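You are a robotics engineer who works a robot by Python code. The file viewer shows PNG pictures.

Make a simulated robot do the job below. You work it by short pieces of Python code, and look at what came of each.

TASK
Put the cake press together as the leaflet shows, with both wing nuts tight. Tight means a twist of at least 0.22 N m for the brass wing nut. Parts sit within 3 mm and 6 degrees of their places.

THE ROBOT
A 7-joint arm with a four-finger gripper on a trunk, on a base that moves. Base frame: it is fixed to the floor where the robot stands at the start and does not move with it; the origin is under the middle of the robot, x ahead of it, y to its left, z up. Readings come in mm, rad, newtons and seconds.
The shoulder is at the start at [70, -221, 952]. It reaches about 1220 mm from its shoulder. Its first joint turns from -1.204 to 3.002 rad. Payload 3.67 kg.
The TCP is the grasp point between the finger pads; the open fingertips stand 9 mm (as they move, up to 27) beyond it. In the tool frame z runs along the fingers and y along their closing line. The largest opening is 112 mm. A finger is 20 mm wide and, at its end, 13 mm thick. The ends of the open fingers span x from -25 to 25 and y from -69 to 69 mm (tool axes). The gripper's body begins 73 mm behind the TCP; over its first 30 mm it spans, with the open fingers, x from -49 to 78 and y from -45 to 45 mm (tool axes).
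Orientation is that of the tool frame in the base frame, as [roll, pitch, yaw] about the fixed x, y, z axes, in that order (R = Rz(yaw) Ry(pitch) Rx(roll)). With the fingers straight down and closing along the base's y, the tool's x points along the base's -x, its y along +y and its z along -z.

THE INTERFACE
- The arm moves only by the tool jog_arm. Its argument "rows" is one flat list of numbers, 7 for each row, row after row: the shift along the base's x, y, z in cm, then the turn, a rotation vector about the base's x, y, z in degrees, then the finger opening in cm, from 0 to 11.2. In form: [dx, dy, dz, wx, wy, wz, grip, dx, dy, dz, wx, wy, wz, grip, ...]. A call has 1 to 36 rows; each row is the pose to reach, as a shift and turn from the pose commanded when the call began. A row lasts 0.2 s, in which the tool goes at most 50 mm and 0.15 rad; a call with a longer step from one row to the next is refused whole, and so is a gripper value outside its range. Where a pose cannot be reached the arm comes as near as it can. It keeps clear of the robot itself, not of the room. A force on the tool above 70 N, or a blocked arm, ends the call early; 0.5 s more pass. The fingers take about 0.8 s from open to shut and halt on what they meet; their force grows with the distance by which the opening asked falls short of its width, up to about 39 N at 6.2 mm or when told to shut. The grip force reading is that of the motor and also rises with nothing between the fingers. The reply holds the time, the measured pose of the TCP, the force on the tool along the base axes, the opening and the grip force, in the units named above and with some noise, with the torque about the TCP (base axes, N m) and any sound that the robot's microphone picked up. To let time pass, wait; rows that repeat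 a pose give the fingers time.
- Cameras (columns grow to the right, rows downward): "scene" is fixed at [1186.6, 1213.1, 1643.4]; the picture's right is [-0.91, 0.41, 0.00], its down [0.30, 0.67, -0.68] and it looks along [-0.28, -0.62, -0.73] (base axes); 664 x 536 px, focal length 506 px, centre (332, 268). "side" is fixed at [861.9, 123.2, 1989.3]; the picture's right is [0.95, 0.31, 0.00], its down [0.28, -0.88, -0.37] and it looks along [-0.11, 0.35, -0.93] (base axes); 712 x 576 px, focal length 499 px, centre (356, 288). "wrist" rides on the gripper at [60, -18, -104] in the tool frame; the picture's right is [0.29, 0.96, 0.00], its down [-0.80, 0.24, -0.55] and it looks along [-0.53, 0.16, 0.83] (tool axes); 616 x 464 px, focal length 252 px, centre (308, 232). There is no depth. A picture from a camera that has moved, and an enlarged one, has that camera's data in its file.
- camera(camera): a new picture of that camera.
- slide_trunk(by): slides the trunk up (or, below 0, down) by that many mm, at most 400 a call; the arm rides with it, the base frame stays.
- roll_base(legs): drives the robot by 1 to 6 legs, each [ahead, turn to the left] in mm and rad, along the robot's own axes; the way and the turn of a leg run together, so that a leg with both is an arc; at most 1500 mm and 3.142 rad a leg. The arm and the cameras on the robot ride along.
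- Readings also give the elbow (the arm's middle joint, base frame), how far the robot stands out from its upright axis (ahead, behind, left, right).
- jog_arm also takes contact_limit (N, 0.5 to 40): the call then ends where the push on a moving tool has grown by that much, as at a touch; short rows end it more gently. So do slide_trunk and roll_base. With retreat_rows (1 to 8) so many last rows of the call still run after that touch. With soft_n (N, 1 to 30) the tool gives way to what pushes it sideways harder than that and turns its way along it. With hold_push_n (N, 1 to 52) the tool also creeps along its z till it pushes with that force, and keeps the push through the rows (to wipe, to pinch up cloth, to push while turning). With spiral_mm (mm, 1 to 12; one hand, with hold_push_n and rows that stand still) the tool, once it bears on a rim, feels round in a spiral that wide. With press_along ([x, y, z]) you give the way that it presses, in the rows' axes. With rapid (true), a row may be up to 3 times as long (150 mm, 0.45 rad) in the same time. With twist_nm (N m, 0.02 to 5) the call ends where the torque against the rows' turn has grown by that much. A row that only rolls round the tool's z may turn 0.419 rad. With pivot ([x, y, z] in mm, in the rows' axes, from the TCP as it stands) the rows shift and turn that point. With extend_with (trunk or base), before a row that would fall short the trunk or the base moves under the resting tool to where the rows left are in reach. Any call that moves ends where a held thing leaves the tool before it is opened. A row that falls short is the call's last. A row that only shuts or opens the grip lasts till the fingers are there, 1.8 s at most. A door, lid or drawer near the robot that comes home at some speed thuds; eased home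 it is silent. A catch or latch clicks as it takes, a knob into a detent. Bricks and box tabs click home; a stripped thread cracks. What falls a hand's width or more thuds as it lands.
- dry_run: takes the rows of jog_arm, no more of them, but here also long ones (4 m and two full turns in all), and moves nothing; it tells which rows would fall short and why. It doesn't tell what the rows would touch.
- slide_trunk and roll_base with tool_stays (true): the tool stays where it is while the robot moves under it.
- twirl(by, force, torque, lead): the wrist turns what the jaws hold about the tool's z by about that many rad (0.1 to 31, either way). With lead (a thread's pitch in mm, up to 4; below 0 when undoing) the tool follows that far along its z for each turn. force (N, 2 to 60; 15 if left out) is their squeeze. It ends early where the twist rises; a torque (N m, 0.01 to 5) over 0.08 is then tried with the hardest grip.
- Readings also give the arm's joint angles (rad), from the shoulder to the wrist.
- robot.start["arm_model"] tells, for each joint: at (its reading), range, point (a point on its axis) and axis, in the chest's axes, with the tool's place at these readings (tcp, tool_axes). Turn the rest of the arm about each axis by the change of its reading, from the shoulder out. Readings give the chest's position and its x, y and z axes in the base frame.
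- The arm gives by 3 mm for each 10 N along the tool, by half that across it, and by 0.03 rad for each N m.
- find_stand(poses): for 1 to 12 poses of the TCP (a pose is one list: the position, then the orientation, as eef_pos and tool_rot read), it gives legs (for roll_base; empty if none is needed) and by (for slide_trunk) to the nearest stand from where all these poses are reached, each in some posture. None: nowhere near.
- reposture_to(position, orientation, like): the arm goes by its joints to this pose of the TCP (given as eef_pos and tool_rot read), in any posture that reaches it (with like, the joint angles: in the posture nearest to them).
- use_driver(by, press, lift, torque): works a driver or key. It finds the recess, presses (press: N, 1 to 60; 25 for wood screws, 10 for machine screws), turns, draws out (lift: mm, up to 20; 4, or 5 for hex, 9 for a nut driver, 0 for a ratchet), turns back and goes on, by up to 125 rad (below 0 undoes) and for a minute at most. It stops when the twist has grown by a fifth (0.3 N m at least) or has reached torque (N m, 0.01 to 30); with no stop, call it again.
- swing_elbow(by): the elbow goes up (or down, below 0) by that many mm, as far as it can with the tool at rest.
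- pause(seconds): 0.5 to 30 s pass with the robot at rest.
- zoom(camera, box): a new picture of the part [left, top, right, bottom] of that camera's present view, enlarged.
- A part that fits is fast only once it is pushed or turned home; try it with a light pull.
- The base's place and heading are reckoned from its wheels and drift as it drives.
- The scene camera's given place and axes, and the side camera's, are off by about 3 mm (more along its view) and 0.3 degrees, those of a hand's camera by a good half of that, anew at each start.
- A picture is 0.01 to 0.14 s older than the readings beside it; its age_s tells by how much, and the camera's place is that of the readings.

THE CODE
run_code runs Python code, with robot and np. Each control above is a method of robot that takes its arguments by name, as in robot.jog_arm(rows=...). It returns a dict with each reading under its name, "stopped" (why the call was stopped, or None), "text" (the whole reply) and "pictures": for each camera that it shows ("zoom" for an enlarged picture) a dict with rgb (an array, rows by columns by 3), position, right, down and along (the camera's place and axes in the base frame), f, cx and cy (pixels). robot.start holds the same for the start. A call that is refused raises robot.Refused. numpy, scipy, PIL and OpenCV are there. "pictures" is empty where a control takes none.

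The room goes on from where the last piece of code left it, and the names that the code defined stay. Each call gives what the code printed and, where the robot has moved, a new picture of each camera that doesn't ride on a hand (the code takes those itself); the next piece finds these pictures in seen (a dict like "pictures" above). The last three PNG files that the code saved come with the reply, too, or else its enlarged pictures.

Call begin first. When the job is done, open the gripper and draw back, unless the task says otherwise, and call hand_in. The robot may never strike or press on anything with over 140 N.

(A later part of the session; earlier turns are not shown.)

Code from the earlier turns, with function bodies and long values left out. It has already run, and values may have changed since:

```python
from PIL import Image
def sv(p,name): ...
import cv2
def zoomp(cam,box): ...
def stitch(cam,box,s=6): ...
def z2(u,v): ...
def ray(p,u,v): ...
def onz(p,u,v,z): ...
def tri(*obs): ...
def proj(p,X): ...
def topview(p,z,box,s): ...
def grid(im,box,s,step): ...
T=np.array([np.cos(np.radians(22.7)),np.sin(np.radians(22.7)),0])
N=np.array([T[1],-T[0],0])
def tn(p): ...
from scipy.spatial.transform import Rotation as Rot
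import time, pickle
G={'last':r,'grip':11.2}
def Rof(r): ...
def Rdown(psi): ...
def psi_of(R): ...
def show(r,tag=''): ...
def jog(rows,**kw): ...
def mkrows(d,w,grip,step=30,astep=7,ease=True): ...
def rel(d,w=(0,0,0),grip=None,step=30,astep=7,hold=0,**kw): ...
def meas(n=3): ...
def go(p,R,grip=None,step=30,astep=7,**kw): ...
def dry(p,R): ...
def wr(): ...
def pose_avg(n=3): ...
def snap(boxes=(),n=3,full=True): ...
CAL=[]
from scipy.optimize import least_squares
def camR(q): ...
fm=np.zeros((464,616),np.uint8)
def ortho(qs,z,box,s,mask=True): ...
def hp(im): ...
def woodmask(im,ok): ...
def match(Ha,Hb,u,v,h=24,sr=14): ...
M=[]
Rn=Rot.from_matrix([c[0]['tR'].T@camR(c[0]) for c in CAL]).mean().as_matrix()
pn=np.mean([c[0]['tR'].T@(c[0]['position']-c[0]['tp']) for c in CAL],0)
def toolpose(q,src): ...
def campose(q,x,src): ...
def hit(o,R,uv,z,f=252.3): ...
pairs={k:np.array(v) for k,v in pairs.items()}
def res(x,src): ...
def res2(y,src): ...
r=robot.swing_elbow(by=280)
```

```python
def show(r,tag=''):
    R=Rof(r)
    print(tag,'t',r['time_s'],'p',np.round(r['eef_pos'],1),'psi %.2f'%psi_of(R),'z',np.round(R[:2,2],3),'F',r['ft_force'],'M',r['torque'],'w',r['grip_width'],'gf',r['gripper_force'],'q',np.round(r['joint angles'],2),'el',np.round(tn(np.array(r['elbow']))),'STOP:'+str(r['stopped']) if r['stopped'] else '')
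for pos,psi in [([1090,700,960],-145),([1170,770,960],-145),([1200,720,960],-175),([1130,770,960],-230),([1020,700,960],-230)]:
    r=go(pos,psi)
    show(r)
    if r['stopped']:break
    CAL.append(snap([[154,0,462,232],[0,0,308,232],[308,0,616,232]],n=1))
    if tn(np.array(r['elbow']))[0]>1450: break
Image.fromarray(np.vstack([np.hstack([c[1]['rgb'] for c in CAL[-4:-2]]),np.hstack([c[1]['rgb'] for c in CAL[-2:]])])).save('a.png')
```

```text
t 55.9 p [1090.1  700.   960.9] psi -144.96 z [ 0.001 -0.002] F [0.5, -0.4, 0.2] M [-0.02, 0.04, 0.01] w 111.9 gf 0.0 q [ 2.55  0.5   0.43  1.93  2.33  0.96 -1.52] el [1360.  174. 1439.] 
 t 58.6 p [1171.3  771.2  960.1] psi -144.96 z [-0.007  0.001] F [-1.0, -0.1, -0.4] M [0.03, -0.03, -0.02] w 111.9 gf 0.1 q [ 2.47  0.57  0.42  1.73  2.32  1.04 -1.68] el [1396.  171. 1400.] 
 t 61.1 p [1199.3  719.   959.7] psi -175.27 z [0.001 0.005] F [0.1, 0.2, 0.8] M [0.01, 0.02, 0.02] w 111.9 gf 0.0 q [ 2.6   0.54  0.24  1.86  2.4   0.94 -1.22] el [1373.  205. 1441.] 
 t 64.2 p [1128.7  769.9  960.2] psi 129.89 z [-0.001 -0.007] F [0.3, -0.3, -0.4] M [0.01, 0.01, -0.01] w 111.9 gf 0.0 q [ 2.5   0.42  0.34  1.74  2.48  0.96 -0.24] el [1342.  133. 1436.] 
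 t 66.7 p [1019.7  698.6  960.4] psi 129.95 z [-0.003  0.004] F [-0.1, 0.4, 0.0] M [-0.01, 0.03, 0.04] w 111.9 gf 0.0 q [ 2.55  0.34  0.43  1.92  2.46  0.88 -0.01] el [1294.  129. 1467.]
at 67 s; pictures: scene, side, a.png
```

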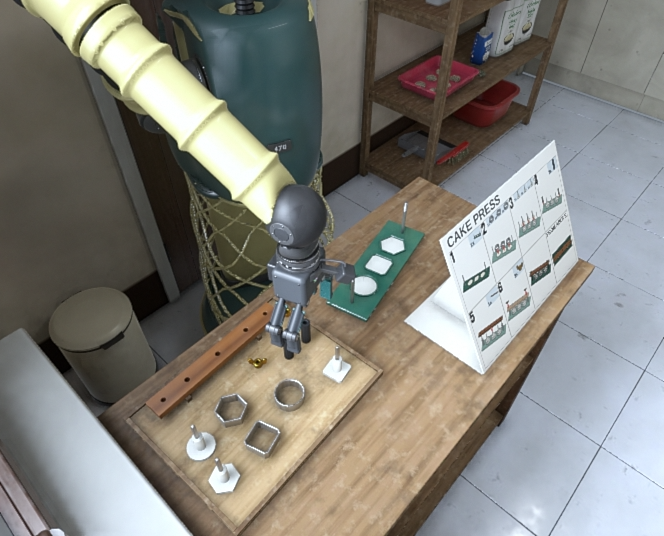

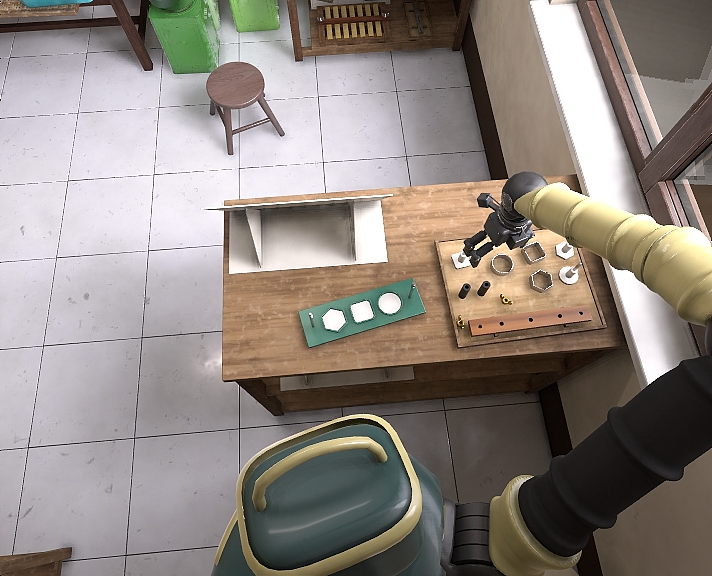

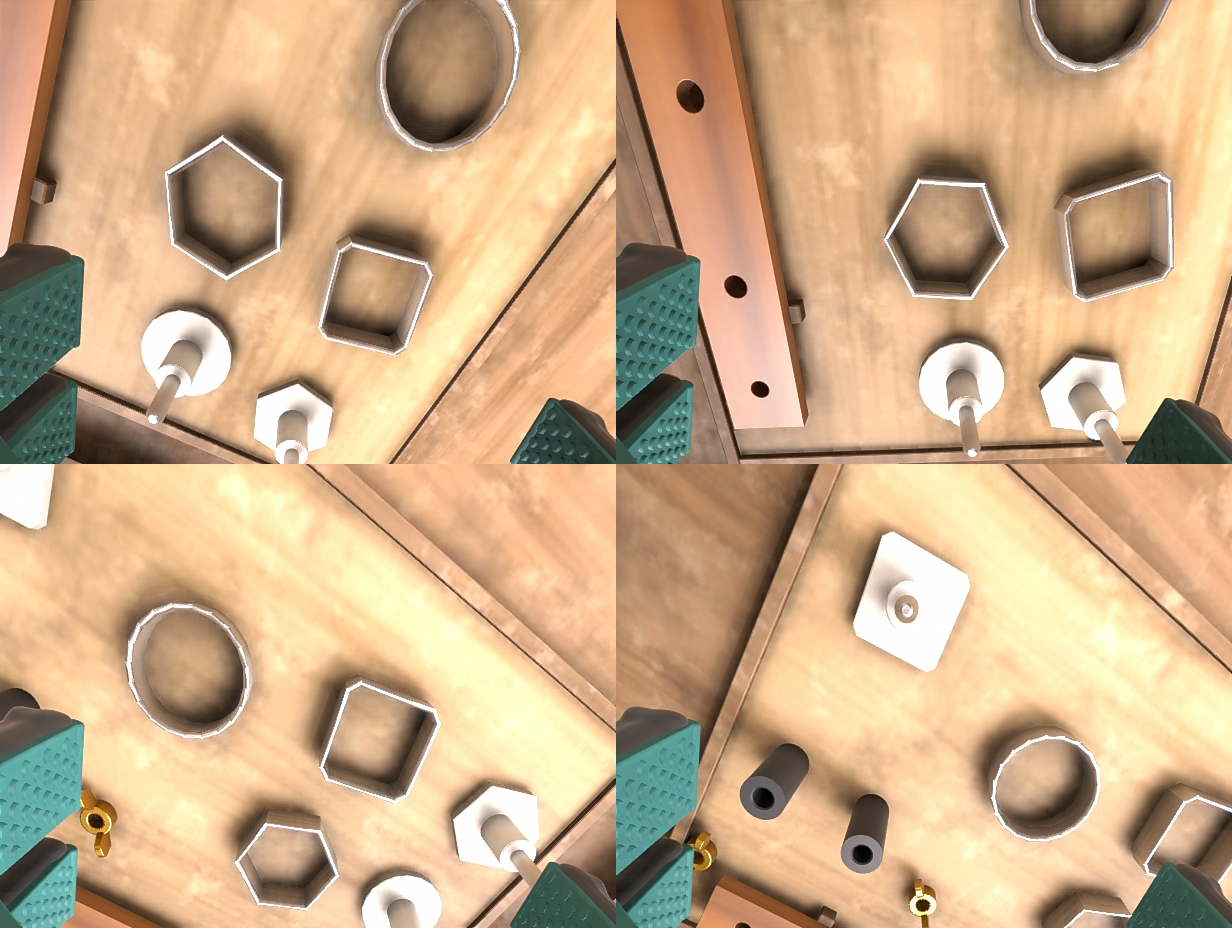

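```python
def setpose(qs,o,R):
    out=[]
    for q in qs:
        q2=dict(q);q2.update(position=o,right=R[:,0],down=R[:,1],along=R[:,2]);out.append(q2)
    return out
def toolpose(q,src='mix'):
    Rc=camR(q)@Rn.T;pc=q['position']-Rc@pn
    if src=='cam': return pc,Rc
    if src=='tool': return q['tp'],q['tR']
    R=Rot.from_matrix([Rc,q['tR']]).mean().as_matrix()
    return (q['position']-R@pn+q['tp'])/2,R
MT=np.array([2.3,-0.4,0,2,0.]) # dx,dy,rot
def campose(q,x,src='mix'):
    p,R=toolpose(q,src)
    return p+R@(pn+np.array([x[0],x[1],0])),R@Rn@Rot.from_rotvec(np.array(x[2:5])*1e-3).as_matrix()
def order(c): return [c[0]]+c[2:]+c[1:2]
BOX=(520,300,1400,980);S=2
xs=BOX[0]+(np.arange((BOX[2]-BOX[0])*S)+.5)/S;ys=BOX[3]-(np.arange((BOX[3]-BOX[1])*S)+.5)/S
XX,YY=np.meshgrid(xs,ys);TT=XX*T[0]+YY*T[1];NN=XX*N[0]+YY*N[1]
def poly(pts):
    m=np.zeros(XX.shape,np.uint8);cv2.fillPoly(m,[np.int32([[(x-BOX[0])*S,(BOX[3]-y)*S] for x,y in pts])],1);return m
trayp=poly([(879,775),(1007,505),(1350,670),(1222,938)])
REG=[(cv2.dilate(trayp,np.ones((41,41)))==0)&(NN<-70)&(TT<1520)&(TT>560),cv2.erode(trayp,np.ones((41,41)))>0]
def allmatch(C,Z,sr=14):
    M=[]
    for pl in (0,1):
        O=[ortho(setpose(order(c),*cp),Z[pl],BOX,S) for c,cp in zip(CAL,C)]
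        H=[hp(o[0]) for o in O];WM=[woodmask(o[0],o[1]&REG[pl]&(np.hypot(XX-cp[0][0],YY-cp[0][1])<330)) for o,cp in zip(O,C)]
        for a in range(len(O)):
          for b in range(a+1,len(O)):
            m=cv2.erode((WM[a]&WM[b]).astype(np.uint8),np.ones((41,41)))
            ua=[];ub=[]
            for v in range(40,m.shape[0]-40,32):
              for u in range(40,m.shape[1]-40,32):
                if m[v,u]:
                    d=match(H[a],H[b],u,v,sr=sr)
                    if d is not None:
                        Xa=np.array([BOX[0]+u/S,BOX[3]-v/S,Z[pl]]);Xb=Xa+[d[0]/S,-d[1]/S,0]
                        ua.append(proj(setpose(CAL[a][:1],*C[a])[0],Xa)[0]);ub.append(proj(setpose(CAL[b][:1],*C[b])[0],Xb)[0])
            if len(ua)>3: M.append((a,b,pl,np.array(ua),np.array(ub)))
    return M
C=[campose(c[0],MT) for c in CAL]
M=allmatch(C,[778,784]);print([(a,b,pl,len(u)) for a,b,pl,u,_ in M])
def cams(y,src):
    C=[]
    for c,d in zip(CAL,y[7:].reshape(-1,6)):
        o,R=campose(c[0],y,src);C.append((o+d[:3],Rot.from_rotvec(d[3:]*1e-3).as_matrix()@R))
    return C
def res3(y,src):
    C=cams(y,src)
    e=np.concatenate([(hit(*C[a],ua,y[5+pl])-hit(*C[b],ub,y[5+pl]))[:,:2].ravel() for a,b,pl,ua,ub in M])/0.2
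    e=e/np.sqrt(1+e**2/2)
    return np.r_[e,(y[7:].reshape(-1,6)/[.5,.5,.5,1,1,1]).ravel(),y[:5]/[2,2,4,4,4]]
from scipy.optimize import least_squares
for src in ['cam','tool','mix']:
    y=np.r_[MT,778,784,np.zeros(6*len(CAL))]
    y=least_squares(lambda y:np.r_[np.concatenate([(lambda C:np.concatenate([(hit(*C[a],ua,y[5+pl])-hit(*C[b],ub,y[5+pl]))[:,:2].ravel() for a,b,pl,ua,ub in M]))(cams(y,src))]),(y[7:].reshape(-1,6)/[.5,.5,.5,1,1,1]).ravel(),y[:5]/[2,2,4,4,4]],y,loss='soft_l1',max_nfev=8).x
    s3=least_squares(res3,y,args=(src,),max_nfev=15);D=s3.x[7:].reshape(-1,6)
    print(src,s3.x[:7],np.median(abs(s3.fun))*.2,D.std(0))
print(D)
```

```text
[(0, 1, 0, 41), (0, 2, 0, 36), (0, 3, 0, 25), (0, 4, 0, 29), (0, 5, 0, 51), (0, 6, 0, 13), (1, 2, 0, 32), (1, 3, 0, 35), (1, 4, 0, 21), (1, 5, 0, 71), (1, 6, 0, 33), (1, 7, 0, 14), (2, 3, 0, 26), (2, 4, 0, 46), (2, 5, 0, 55), (2, 6, 0, 29), (3, 4, 0, 19), (3, 5, 0, 40), (3, 6, 0, 36), (3, 7, 0, 15), (4, 5, 0, 39), (4, 6, 0, 27), (5, 6, 0, 48), (5, 7, 0, 14), (6, 7, 0, 13), (7, 8, 0, 13), (8, 9, 0, 15), (10, 12, 0, 17), (6, 7, 1, 7), (6, 8, 1, 6), (6, 11, 1, 6), (6, 12, 1, 8), (7, 8, 1, 4), (8, 9, 1, 4), (8, 10, 1, 7), (8, 11, 1, 14), (8, 12, 1, 15), (9, 10, 1, 14), (9, 11, 1, 9), (9, 12, 1, 5), (10, 11, 1, 21), (10, 12, 1, 10), (11, 12, 1, 16)]
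cam [  1.45    0.313  -0.373   3.002   0.093 779.285 789.09 ] 0.03463559627547817 [0.516 0.401 0.595 0.491 0.612 0.656]
tool [  1.69    0.404  -0.646   3.022   1.389 779.589 789.675] 0.03452977472283387 [0.613 0.48  0.416 0.733 0.506 0.768]
mix [  1.562   0.385  -0.503   2.954   0.829 779.458 789.402] 0.034111845958724685 [0.418 0.36  0.296 0.404 0.41  0.547]
[[ 0.073 -0.591  0.37  -0.921  0.565 -0.317]
 [-0.918  0.31   0.738 -0.005  0.221 -0.374]
 [ 0.239 -0.4   -0.361 -0.419 -0.338  0.874]
 [-0.059 -0.312 -0.372 -0.011  0.348  0.286]
 [-0.083  0.844 -0.239  0.419  0.607 -0.855]
 [-0.099  0.179 -0.208 -0.305  0.192  0.244]
 [ 0.653  0.029 -0.014  0.752 -0.353  0.144]
 [ 0.659  0.019 -0.097  0.275 -0.545 -0.182]
 [-0.128 -0.167 -0.065 -0.264  0.131 -0.6  ]
 [-0.393  0.127 -0.006  0.145  0.369 -0.104]
 [-0.038  0.138 -0.078 -0.183  0.475 -0.608]
 [-0.345 -0.365  0.236 -0.311  0.193  0.87 ]
 [ 0.439  0.19   0.098  0.086 -0.672  0.682]]
at 67 s; pictures: none, as the robot has not moved
```

```python
Y=s3.x.copy();MT=Y[:5].copy();ZT=Y[5:7].copy()
C=cams(Y,'mix')
V=[setpose(order(c),*cp) for c,cp in zip(CAL,C)]
MAP=[];MAPM=[]
for pl in (0,1):
    acc=np.zeros(XX.shape,np.float32);wt=np.zeros(XX.shape,np.float32)
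    for v,cp in zip(V,C):
        im,ok=ortho(v,ZT[pl],BOX,S);m=woodmask(im,ok&REG[pl])
        dist=np.sqrt((XX-cp[0][0])**2+(YY-cp[0][1])**2+(cp[0][2]-780)**2)
        w=m*(280/dist)**6*(dist<480);acc+=w*hp(im);wt+=w
    MAP.append((acc/np.maximum(wt,1e-6)).astype(np.float32));MAPM.append(wt>0)
def localize(qs,verbose=True):
    o,R=campose(qs[0],MT);obs=[]
    cx=int((o[0]-BOX[0])*S);cy=int((BOX[3]-o[1])*S);h=500
    u0,u1,v0,v1=max(0,cx-h),min(XX.shape[1],cx+h),max(0,cy-h),min(XX.shape[0],cy+h)
    bx=(BOX[0]+u0/S,BOX[3]-v1/S,BOX[0]+u1/S,BOX[3]-v0/S)
    qq=setpose(qs,o,R)
    for pl in (0,1):
        mm=MAPM[pl][v0:v1,u0:u1]
        if not mm.any(): continue
        im,ok=ortho(qq,ZT[pl],bx,S);Hh=hp(im);Hm=MAP[pl][v0:v1,u0:u1]
        m=cv2.erode((woodmask(im,ok)&mm).astype(np.uint8),np.ones((37,37)))
        for v in range(36,m.shape[0]-36,20):
            for u in range(36,m.shape[1]-36,20):
                if m[v,u]:
                    d=match(Hh,Hm,u,v,sr=9)
                    if d is not None:
                        Xa=np.array([bx[0]+u/S,bx[3]-v/S,ZT[pl]]);obs.append([*((Xa-o)/np.linalg.norm(Xa-o)),*(Xa+[d[0]/S,-d[1]/S,0])])
    if len(obs)<6:
        if verbose: print('loc: few',len(obs))
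        d=np.zeros(6)
    else:
        obs=np.array(obs)
        def f(d):
            dd=obs[:,:3]@Rot.from_rotvec(d[3:]*1e-3).as_matrix().T;oo=o+d[:3]
            e=(oo+dd*((obs[:,5]-oo[2])/dd[:,2])[:,None]-obs[:,3:])[:,:2].ravel()/0.2
            return np.r_[e,d/[.45,.45,.45,.7,.7,.7]]
        s=least_squares(f,np.zeros(6),loss='soft_l1');d=s.x
        if verbose: print('loc n',len(obs),'d',np.round(d,2),'res %.2f'%(np.median(abs(s.fun[:-6]))*.2))
    o=o+d[:3];R=Rot.from_rotvec(d[3:]*1e-3).as_matrix()@R
    Rt=R@RC.T;pt=o-Rt@PC
    out=setpose(qs,o,R)
    for q in out: q['p']=pt;q['R']=Rt
    return out
RC=Rn@Rot.from_rotvec(MT[2:5]*1e-3).as_matrix();PC=pn+[MT[0],MT[1],0]
t0=time.time();v=localize(order(CAL[6]));print(v[0]['position'],C[6][0],time.time()-t0)
for n,a,b in [('hex',(224,138),None)]: pass
def Z1(i): return V[i][-1]
print('hexring v',tri((Z1(9),224,137),(Z1(10),985-616,183)),tri((Z1(9),226,277),(Z1(10),914-616,296)))
print('rdstamp tip',tri((Z1(9),153,419),(Z1(10),972-616,453)))
print('sp1',tri((Z1(7),302,258),(Z1(12),763-616,797-464)),'sp2',tri((Z1(7),251,361),(Z1(12),862-616,854-464)))
print('sqstamp tip',tri((Z1(7),480,416),(Z1(12),906-616,610-464)))
print('nut2',tri((Z1(7),169,384),(Z1(12),923-616,904-464)))
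box=(940,530,1320,900)
Image.fromarray(np.hstack([grid(ortho(V[i],812,box,2.4)[0],box,2.4,50) for i in (8,11)])).save('a.png')
```

```text
loc n 206 d [ 0.62  0.11 -0.01  0.55 -0.43  0.02] res 0.04
[ 829.436  509.857 1096.287] [ 829.464  509.776 1096.279] 1.729689359664917
hexring v (array([1144.057,  712.285,  941.568]), [0.17, 0.17]) (array([-780.134,   40.963, 8432.806]), [5.41, 5.41])
rdstamp tip (array([1246.282,  762.772,  871.276]), [0.07, 0.07])
sp1 (array([991.38 , 634.283, 845.472]), [0.21, 0.21]) sp2 (array([1037.419,  654.522,  845.947]), [0.05, 0.05])
sqstamp tip (array([967.896, 728.09 , 871.101]), [0.07, 0.07])
nut2 (array([1100.55 ,  647.896,  797.172]), [0.03, 0.03])
at 67 s; pictures: a.png
```

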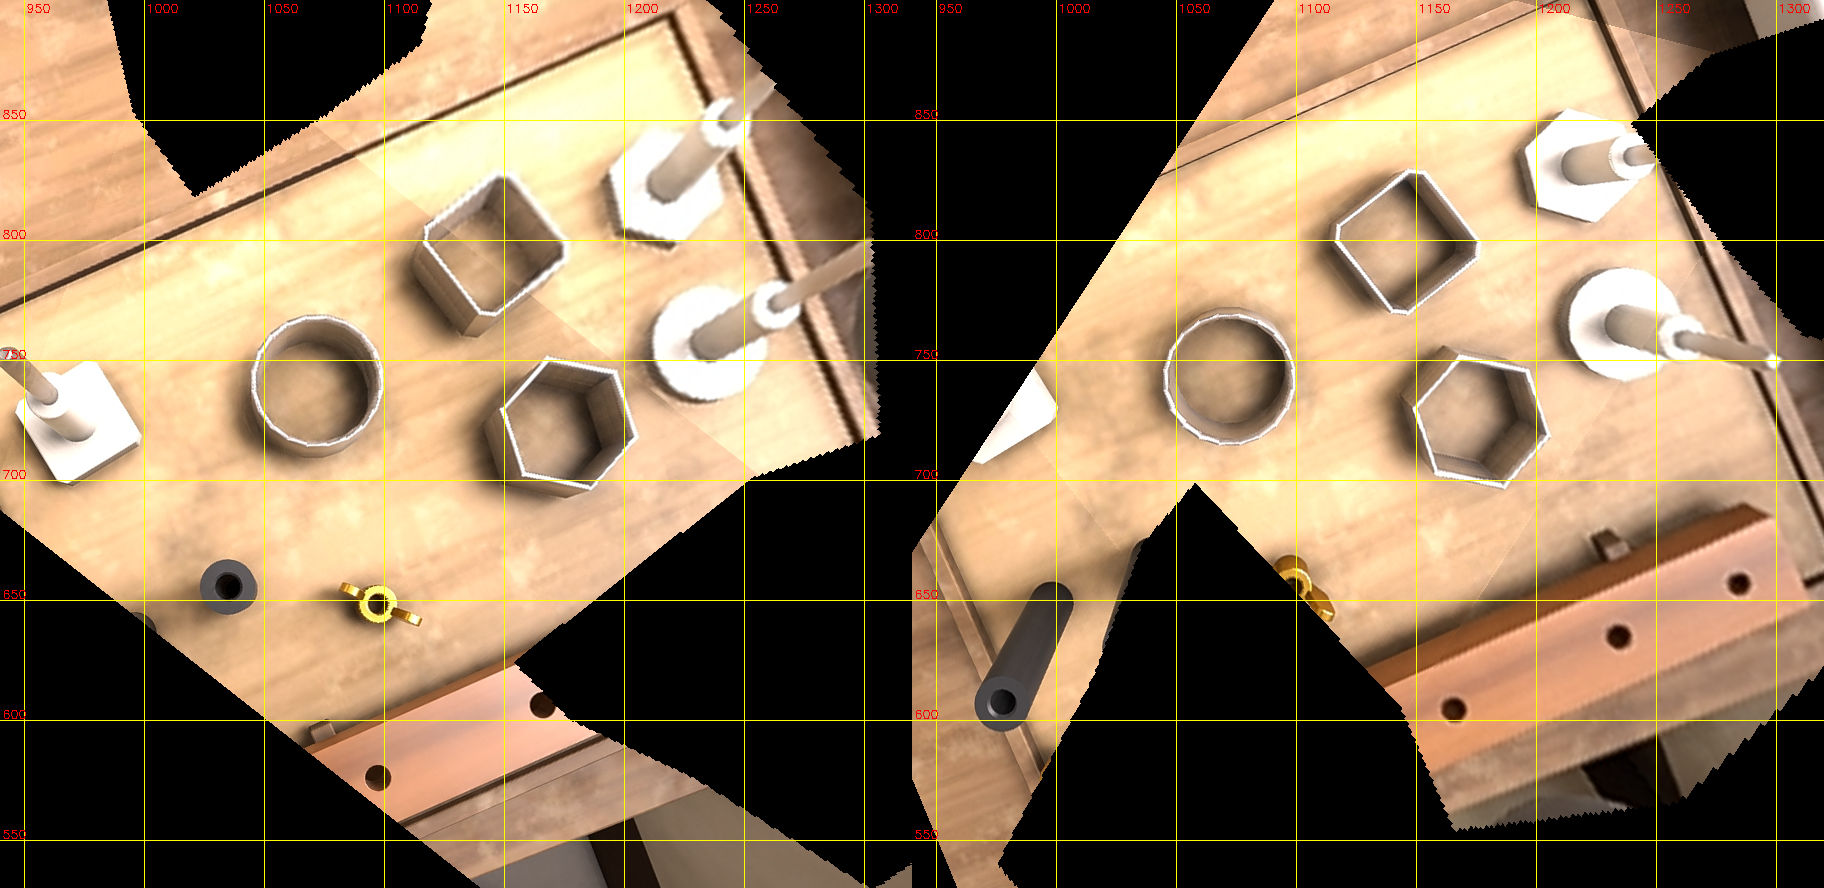

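```python
from scipy.ndimage import map_coordinates,gaussian_filter1d
def outline(kind,a,n=8,frac=0.75):
    # returns points, normals in own frame
    if kind=='rd':
        t=np.linspace(0,2*np.pi,48,endpoint=False);nr=np.c_[np.cos(t),np.sin(t)];return a*nr,nr
    k=6 if kind=='hex' else 4;half=a*np.tan(np.pi/k)*frac*(1 if k==6 else 0.9)
    Pn=[];Nr=[]
    for i in range(k):
        t=2*np.pi*i/k;nr=np.array([np.cos(t),np.sin(t)]);tg=np.array([-nr[1],nr[0]])
        for s in np.linspace(-half,half,n): Pn.append(a*nr+s*tg);Nr.append(nr)
    return np.array(Pn),np.array(Nr)
def place(kind,x):
    # x: cx,cy,z,a,theta(deg)
    p,n=outline(kind,x[3]);c,s=np.cos(np.radians(x[4])),np.sin(np.radians(x[4]));Rm=np.array([[c,-s],[s,c]])
    return np.c_[p@Rm.T+x[:2],np.full(len(p),x[2])],np.c_[n@Rm.T,np.zeros(len(p))]
def sample(qs,W,ch,mask=True):
    out=np.full(len(W),np.nan)
    for q in qs:
        uv=proj(q,W);h,w=q['rgb'].shape[:2]
        m=(uv[:,0]>1)&(uv[:,0]<w-1)&(uv[:,1]>1)&(uv[:,1]<h-1)
        if mask:
            k=252.3/q['f'];m&=map_coordinates(fm,[(uv[:,1]-q['cy'])*k+232,(uv[:,0]-q['cx'])*k+308],order=0)==0
        val=map_coordinates(ch(q['rgb'].astype(np.float32)),[uv[:,1]-.5,uv[:,0]-.5],order=1)
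        out[m]=val[m]
    return out
blue=lambda im:im[...,2]
red=lambda im:im[...,0]
def fitshape(views,kind,x0,mode,ch=blue,srs=(3,1.5,1.0),free=(0,1,2,3,4),sel=None,mask=True,minc=8,verbose=True):
    x=np.array(x0,float);free=[i for i in free if not(kind=='rd' and i==4)]
    for sr in srs:
        obs=[];ss=np.arange(-sr-1,sr+1.01,0.1)
        W,Nr=place(kind,x)
        for qs in views:
            pr=sample(qs,(W[:,None]+ss[None,:,None]*Nr[:,None]).reshape(-1,3),ch,mask).reshape(len(W),-1)
            o=qs[0]['position']
            for i in range(len(W)):
                if np.isnan(pr[i]).any(): continue
                if sel is not None and not sel(W[i],Nr[i],o): continue
                if mode=='ridge': g=-gaussian_filter1d(pr[i],7,order=2,mode='nearest')*100
                else: g=gaussian_filter1d(pr[i],3,order=1,mode='nearest')*10*(1 if mode=='up' else -1)
                g=g[10:-10];j=g.argmax()
                if g[j]<minc or j in(0,len(g)-1): continue
                dj=0.5*(g[j-1]-g[j+1])/(g[j-1]-2*g[j]+g[j+1]-1e-9)
                X=W[i]+(ss[10+j]+dj*.1)*Nr[i];obs.append([i,*o,*(X-o)])
        obs=np.array(obs);I=obs[:,0].astype(int)
        def f(y):
            xx=x.copy();xx[free]=y;W,Nr=place(kind,xx)
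            X=obs[:,1:4]+obs[:,4:7]*((xx[2]-obs[:,3])/obs[:,6])[:,None]
            return ((X-W[I])*Nr[I]).sum(1)
        s=least_squares(f,x[free],loss='cauchy',f_scale=0.25);x[free]=s.x
    if verbose: print(kind,np.round(x,2),'n',len(obs),'res %.2f'%np.median(abs(s.fun)))
    return x
def overlay(qs,items,z,c,half=45,s=6,mask=False):
    box=(c[0]-half,c[1]-half,c[0]+half,c[1]+half);im=ortho(qs,z,box,s,mask)[0].copy();o=qs[0]['position']
    for W in items:
        W=np.atleast_2d(W);X=o+(W-o)*((z-o[2])/(W[:,2]-o[2]))[:,None]
        for p in X: cv2.circle(im,(int(round(((p[0]-box[0])*s-.5)*16)),int(round(((box[3]-p[1])*s-.5)*16))),20,(255,0,0),-1,cv2.LINE_AA,4)
    return im
def mosaic(ims,name,cols=3):
    h=max(i.shape[0] for i in ims);w=max(i.shape[1] for i in ims);rows=(len(ims)+cols-1)//cols
    out=np.zeros((rows*h,cols*w,3),np.uint8)
    for k,i in enumerate(ims): out[k//cols*h:k//cols*h+i.shape[0],k%cols*w:k%cols*w+i.shape[1]]=i
    Image.fromarray(out).save(name)
RING={}
RING['rd']=fitshape(V[8:13],'rd',[1072,742,811.4,26,0],'ridge')
RING['sq']=fitshape(V[8:12],'sq',[1146.5,799,811.4,23,41],'ridge')
RING['hex']=fitshape(V[8:12],'hex',[1177,724.5,811.4,24,19],'ridge')
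ims=[overlay(V[i],[place(k,RING[k])[0]],RING[k][2],RING[k][:2]) for i in (9,11) for k in RING]
mosaic(ims,'a.png')
ims=[overlay(V[i],[],792,c) for i,c in [(2,(695,478)),(2,(756,519)),(6,(817,559)),(0,(695,478)),(0,(756,519)),(4,(817,559))]]
mosaic(ims,'b.png')
```

```text
rd [1072.58  741.73  810.72   26.73    0.  ] n 201 res 0.13
sq [1147.4   799.15  810.66   23.14   38.16] n 128 res 0.08
hex [1178.    723.9   810.79   24.67   18.47] n 192 res 0.07
at 67 s; pictures: a.png, b.png
```

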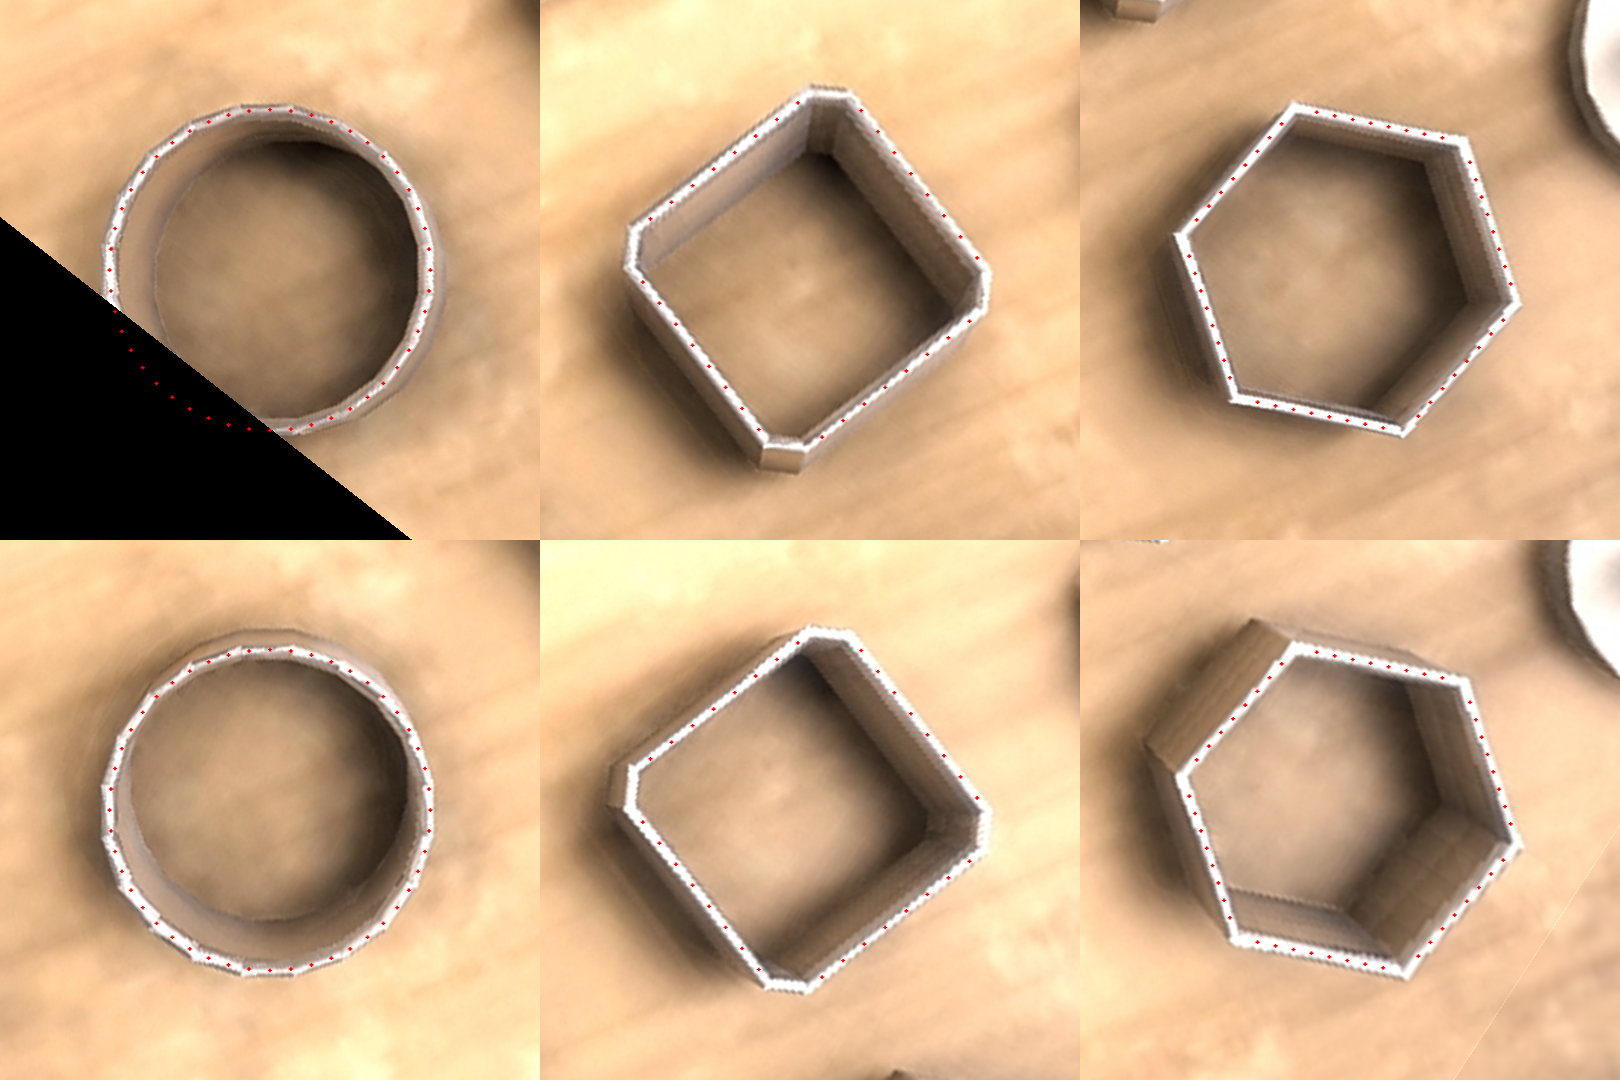

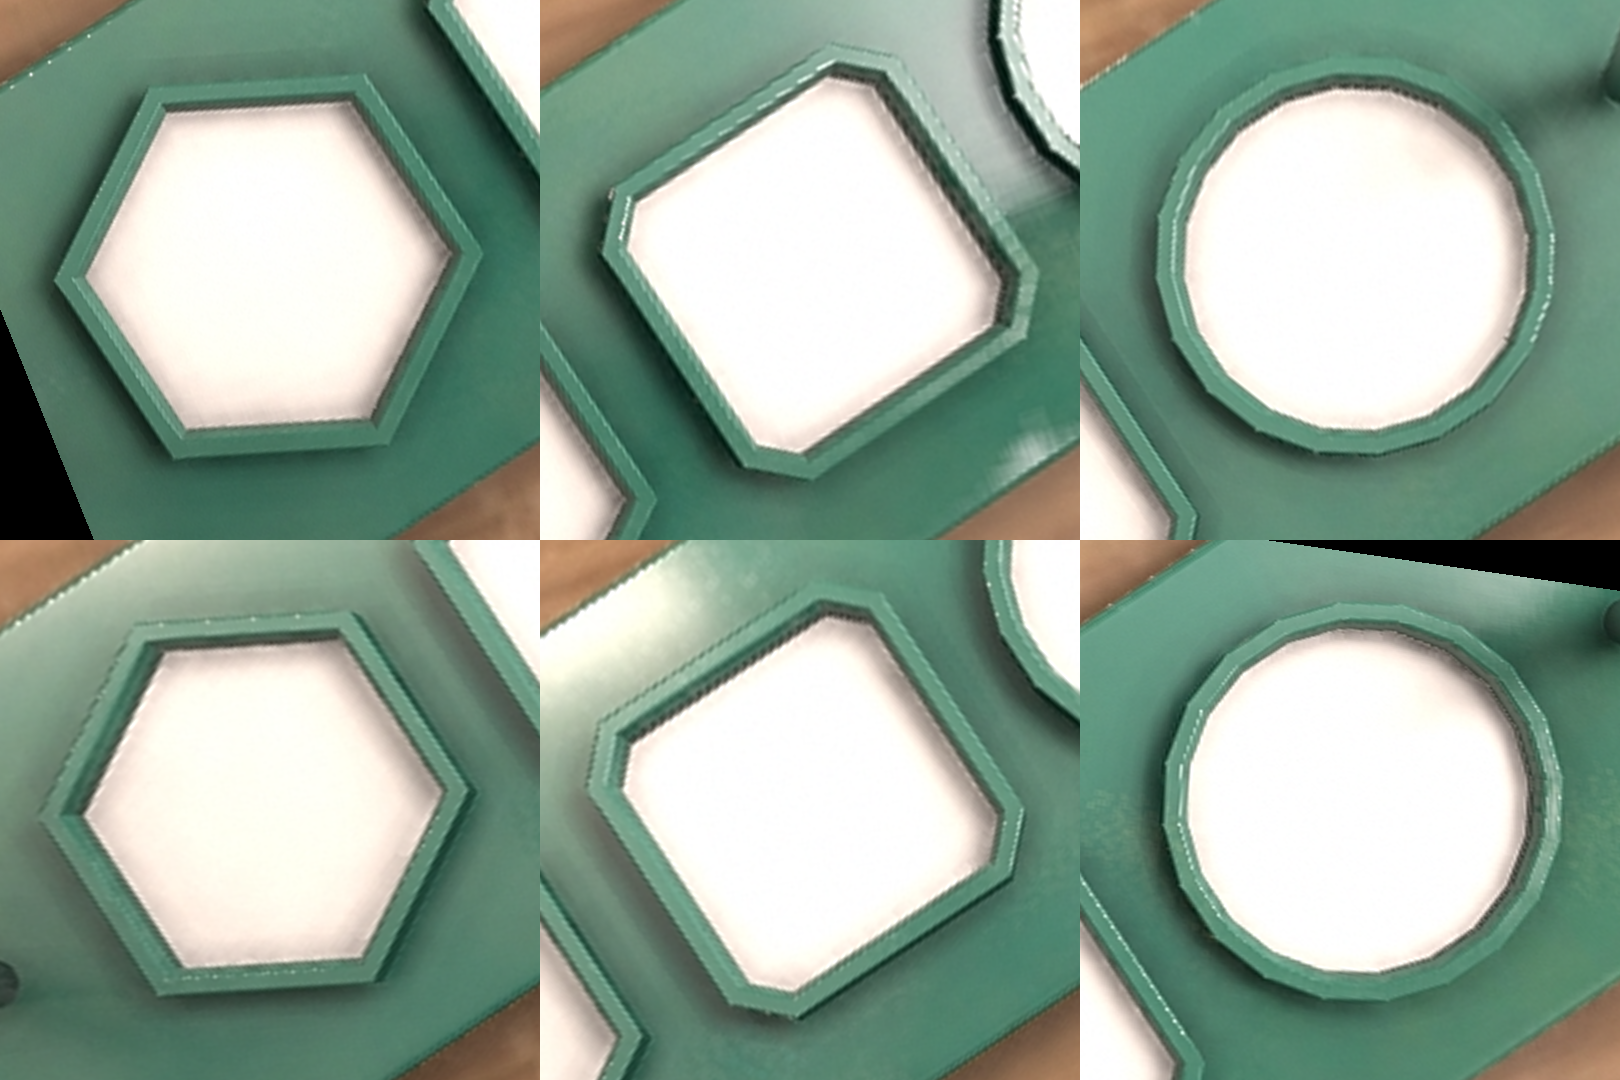

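```python
far=lambda W,n,o:(W-o)[:2]@n[:2]>8
near=lambda W,n,o:(W-o)[:2]@n[:2]<-8
SEAT={}
for k,x0 in [('hex',[694.5,478.5,791.5,26.5,33.5]),('sq',[756,519.5,791.5,25,33.5]),('rd',[817,560,791.5,28.5,0])]:
    SEAT[k]=fitshape(V[:7],k,x0,'down',ch=red,sel=far,minc=30)
    x0[2]=794.5
    fitshape(V[:7],k,x0,'down',ch=red,sel=near,minc=30)
d=SEAT['rd'][:2]-SEAT['hex'][:2];print(np.degrees(np.arctan2(d[1],d[0])),np.linalg.norm(d),(SEAT['rd']+SEAT['hex'])[:2]/2)
U=np.r_[d/np.linalg.norm(d),0];ctr=SEAT['sq'][:3].copy()
ims=[overlay(V[i],[],887,ctr+U*sg*128,half=15,s=14) for i,sg in [(1,-1),(3,-1),(5,-1),(0,1),(3,1),(6,1)]]
mosaic(ims,'a.png');print(ctr+U*128,ctr-U*128)
ims=[overlay(V[i],[],797,c,half=36,s=7) for i,c in [(12,(968,728)),(9,(1246,763)),(10,(1227,832)),(7,(968,728)),(10,(1246,763)),(11,(1227,832))]]
mosaic(ims,'b.png')
```

```text
hex [694.67 478.81 792.61  26.37  33.52] n 184 res 0.04
hex [694.63 478.8  795.12  26.28  33.61] n 64 res 0.04
sq [756.33 519.67 792.56  24.86  33.55] n 111 res 0.05
sq [756.36 519.7  794.77  24.75  33.54] n 76 res 0.03
rd [818.04 560.57 792.49  28.5    0.  ] n 185 res 0.09
rd [818.01 560.47 795.46  28.4    0.  ] n 123 res 0.09
33.53176443717284 147.99736094610208 [756.353 519.69 ]
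[863.025 590.374 792.563] [649.629 448.96  792.563]
at 67 s; pictures: a.png, b.png
```

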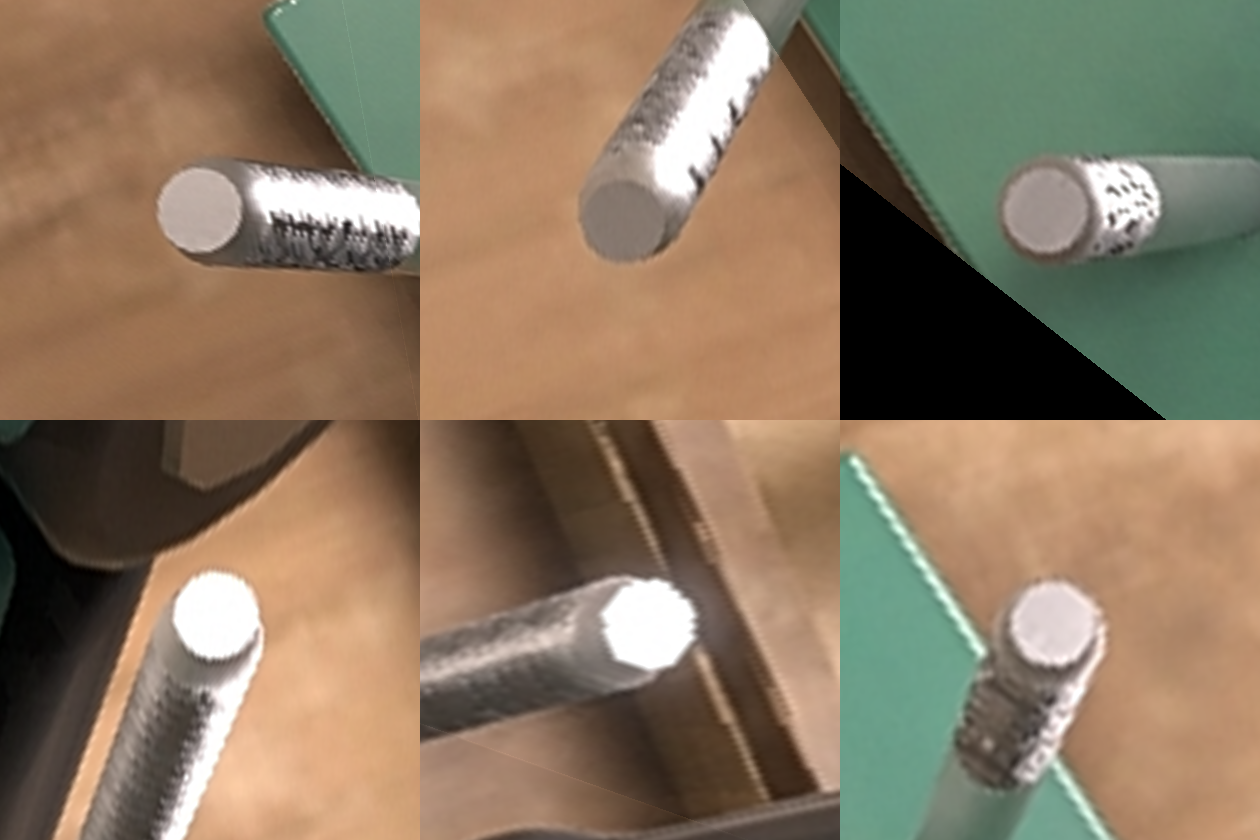

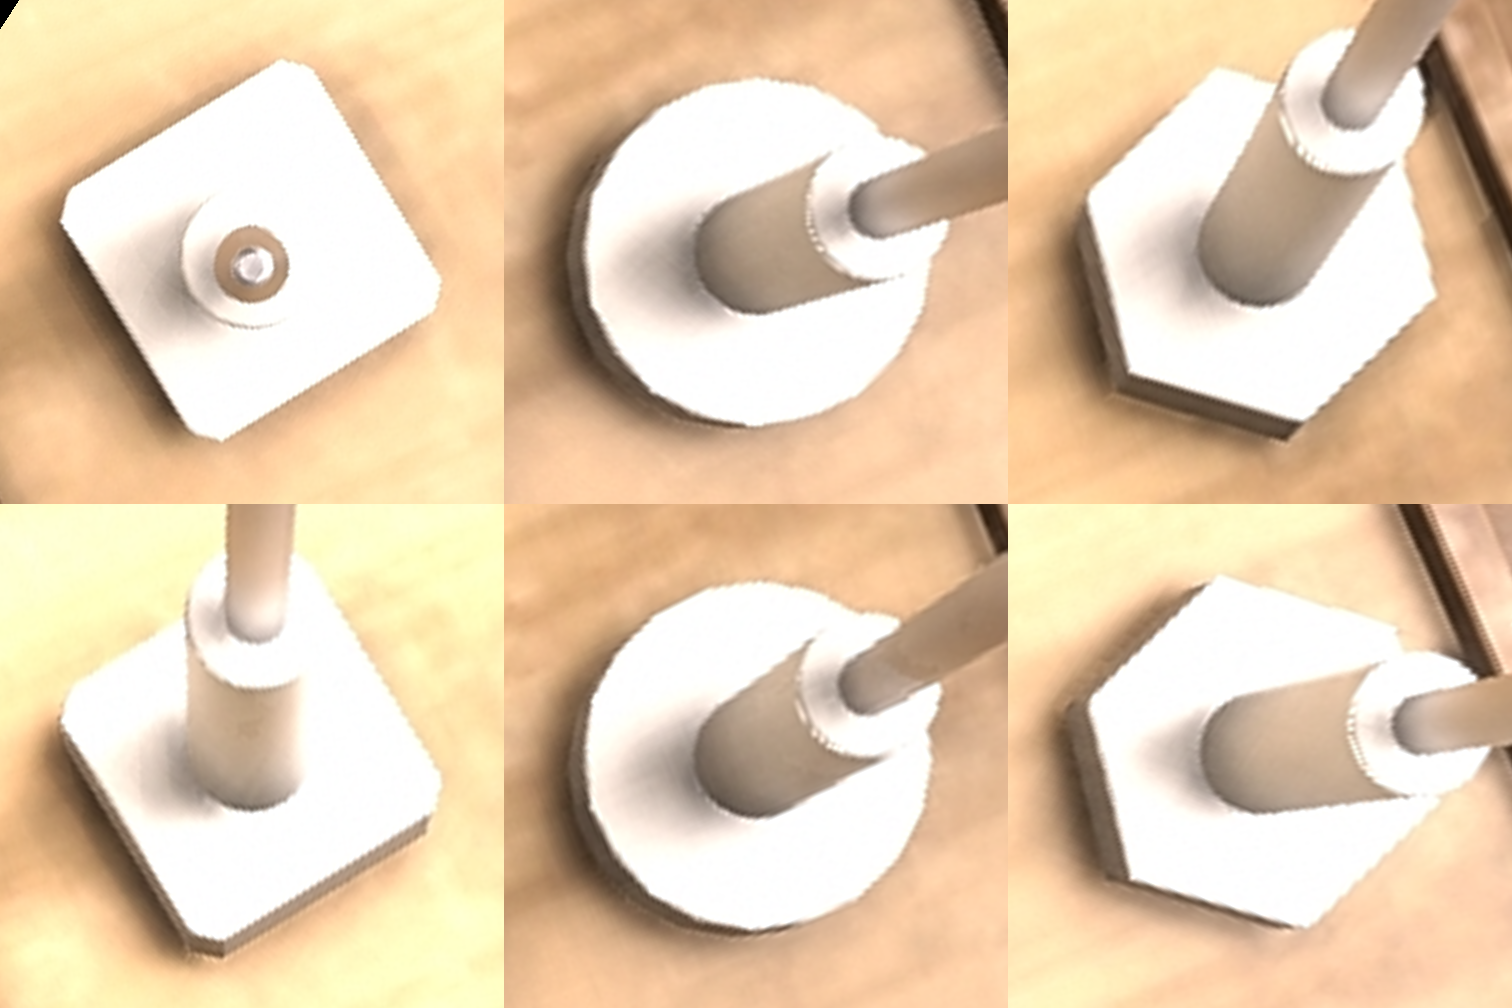

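```python
STAMP={}
STAMP['sq']=fitshape([V[i] for i in (7,8,12)],'sq',[968,728,797.4,21.3,31],'down',ch=blue,minc=15)
STAMP['rd']=fitshape([V[i] for i in (9,10,11)],'rd',[1246.3,763,797.4,24.7,0],'down',ch=blue,minc=15)
STAMP['hex']=fitshape([V[i] for i in (9,10,11)],'hex',[1227,832,797.4,22.6,14],'down',ch=blue,minc=15)
def o2w(i,c,z,half,s,u,v): return V[i][0]['position'],np.array([c[0]-half+u/s,c[1]+half-v/s,z])
def tri2(*obs):
    A=np.zeros((3,3));b=np.zeros(3);rs=[]
    for o,X in obs:
        d=(X-o)/np.linalg.norm(X-o);Mm=np.eye(3)-np.outer(d,d);A+=Mm;b+=Mm@o;rs.append((o,Mm))
    x=np.linalg.solve(A,b);return x,[round(float(np.linalg.norm(Mm@(x-o))),2) for o,Mm in rs]
print('postH',tri2(*[o2w(i,ctr-U*128,887,15,14,u,v) for i,u,v in [(1,199,209),(3,622-420,221),(5,1046-840,210)]]))
print('postR',tri2(*[o2w(i,ctr+U*128,887,15,14,u,v) for i,u,v in [(0,215,615-420),(3,649-420,623-420),(6,1053-840,622-420)]]))
print('boss top',tri2(o2w(7,(968,728),797,36,7,253,616-504),o2w(12,(968,728),797,36,7,249,260)),tri2(o2w(10,(1227,832),797,36,7,1352-1008,102),o2w(11,(1227,832),797,36,7,1422-1008,724-504)))
SP=[fitshape([V[i] for i in (7,8,12)],'rd',[*c,845.7,9.5,0],'up',ch=red,sel=far) for c in [(991.4,634.3),(1037.4,654.5)]]
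hs=[(1049,555),(1097,576),(1165,605),(1234,635),(1283,657)]
HOLE=[fitshape([V[i] for i in (7,8,9,10,11,12)],'rd',[*c,813,4.8,0],'up',ch=red,minc=20) for c in hs]
ims=[overlay(V[7],[],797,(1002,556),half=30,s=9),overlay(V[6],[],797,(1002,556),half=30,s=9),overlay(V[8],[],797,(1100.5,648),half=30,s=9),overlay(V[11],[],797,(1100.5,648),half=30,s=9),overlay(V[7],[place('rd',SP[0])[0]],845.7,SP[0],half=30,s=9),overlay(V[7],[place('rd',HOLE[0])[0]],813,HOLE[0],half=30,s=9)]
mosaic(ims,'a.png')
```

```text
sq [967.93 728.25 798.35  20.95  31.44] n 90 res 0.06
rd [1245.73  762.8   798.21   24.53    0.  ] n 128 res 0.09
hex [1226.79  832.43  798.07   22.53   13.81] n 124 res 0.07
postH (array([649.591, 448.964, 888.394]), [0.05, 0.08, 0.03])
postR (array([863.007, 590.416, 888.445]), [0.07, 0.09, 0.03])
boss top (array([967.451, 727.863, 833.468]), [0.1, 0.1]) (array([1226.846,  832.457,  832.716]), [0.05, 0.05])
rd [991.39 634.53 847.44   9.9    0.  ] n 48 res 0.03
rd [1037.08  654.71  847.36    9.94    0.  ] n 74 res 0.05
rd [1047.53  555.09  815.2     4.78    0.  ] n 96 res 0.07
rd [1097.06  576.74  814.96    5.26    0.  ] n 96 res 0.16
rd [1164.66  606.72  815.3     5.25    0.  ] n 177 res 0.12
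rd [1232.52  636.71  815.16    5.24    0.  ] n 192 res 0.15
rd [1282.16  658.34  814.9     4.74    0.  ] n 168 res 0.16
at 67 s; pictures: a.png
```

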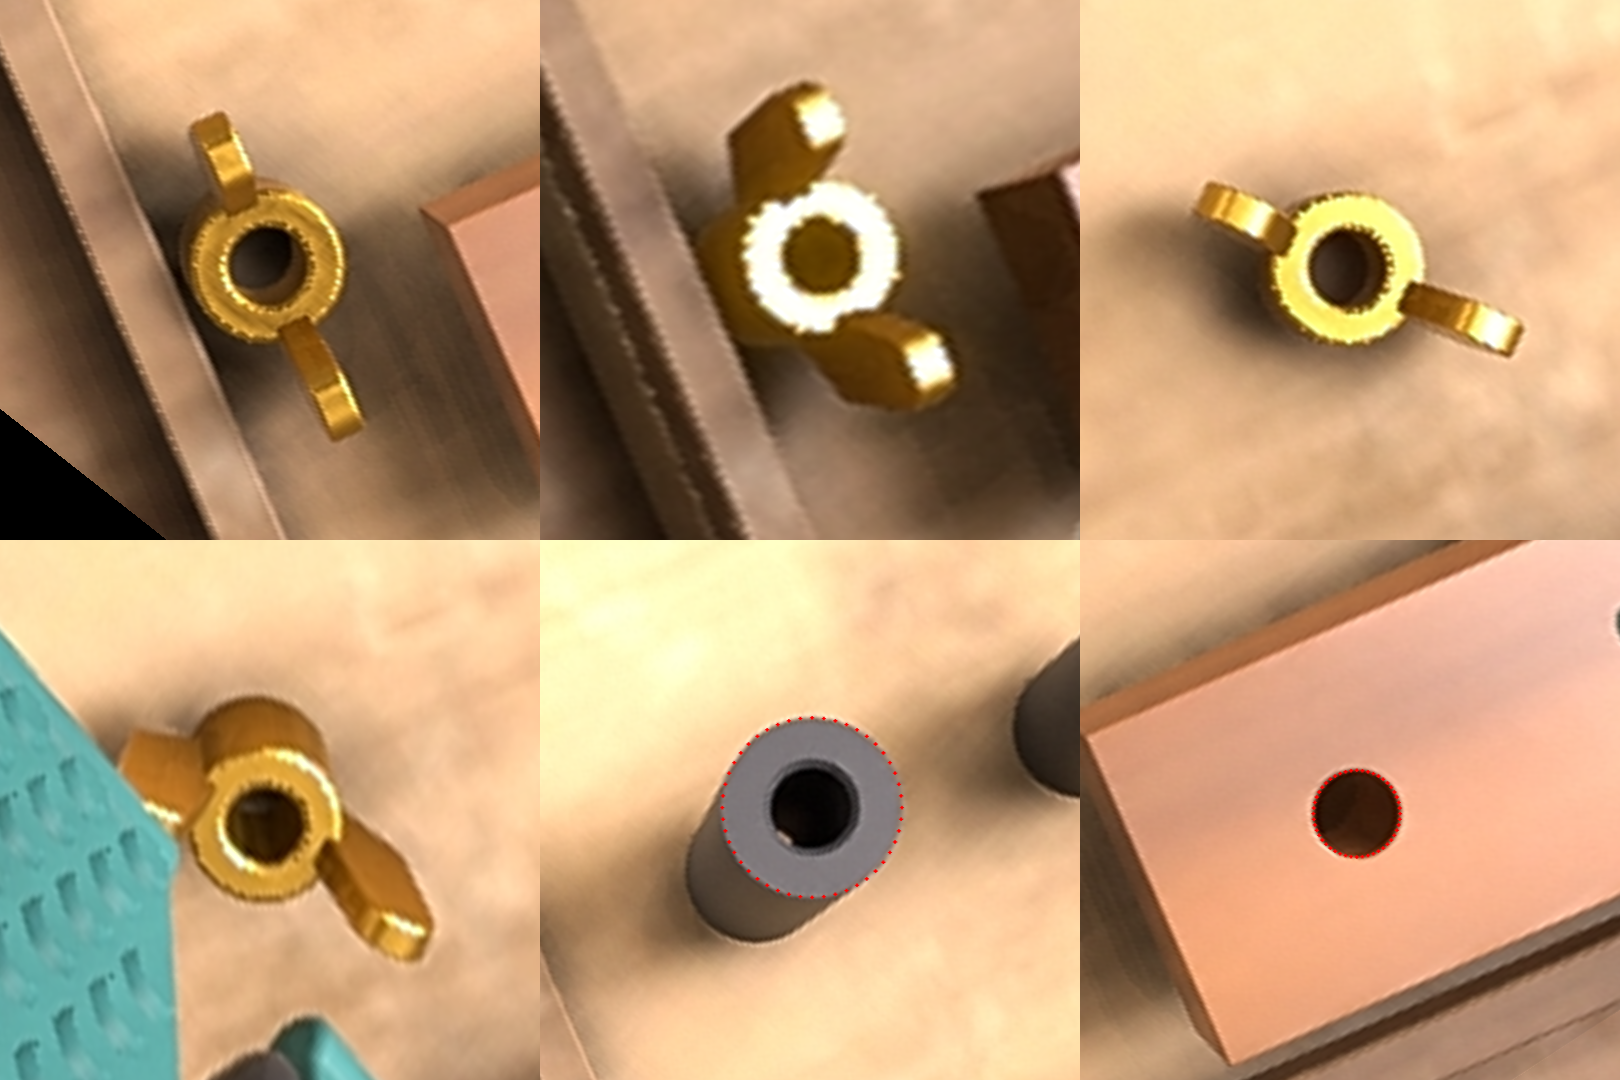

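```python
def grip(w,n=2):
    return jog([[0]*6+[w/10]]*n)
FG={}
for w in [112,80,55,35,18,0]:
    r=grip(w,3);FG[w]=zoomp('wrist',[100,80,500,330]);print(w,r['grip_width'],r['gripper_force'])
def toolcam(q):
    q2=dict(q);q2.update(position=PC,right=RC[:,0],down=RC[:,1],along=RC[:,2]);return q2
def xview(q,x,box=(-75,-40,75,40),s=5):
    ys=np.arange(box[0],box[2],1/s);zs=np.arange(box[1],box[3],1/s);Yy,Zz=np.meshgrid(ys,zs)
    uv=proj(toolcam(q),np.c_[np.full(Yy.size,x),Yy.ravel(),Zz.ravel()]).astype(np.float32)
    im=cv2.remap(q['rgb'],uv[:,0].reshape(Yy.shape)-.5,uv[:,1].reshape(Yy.shape)-.5,cv2.INTER_CUBIC)
    for z in range(box[1],box[3],10):
        v=int((z-box[1])*s);cv2.line(im,(0,v),(im.shape[1],v),(255,255,0),1);cv2.putText(im,str(z),(0,v-2),0,.4,(255,0,0))
    for y in range(-70,71,10):
        u=int((y-box[0])*s);cv2.line(im,(u,0),(u,im.shape[0]),(255,255,0),1);cv2.putText(im,str(y),(u,10),0,.4,(255,0,0))
    return im
mosaic([FG[w]['rgb'] for w in FG],'a.png')
mosaic([xview(FG[w],25) for w in FG],'b.png',2)
```

```text
112 111.9 0.0
80 80.2 0.0
55 54.7 0.0
35 34.7 0.0
18 18.2 0.1
0 0.1 31.6
at 73 s; pictures: scene, side, a.png, b.png
```

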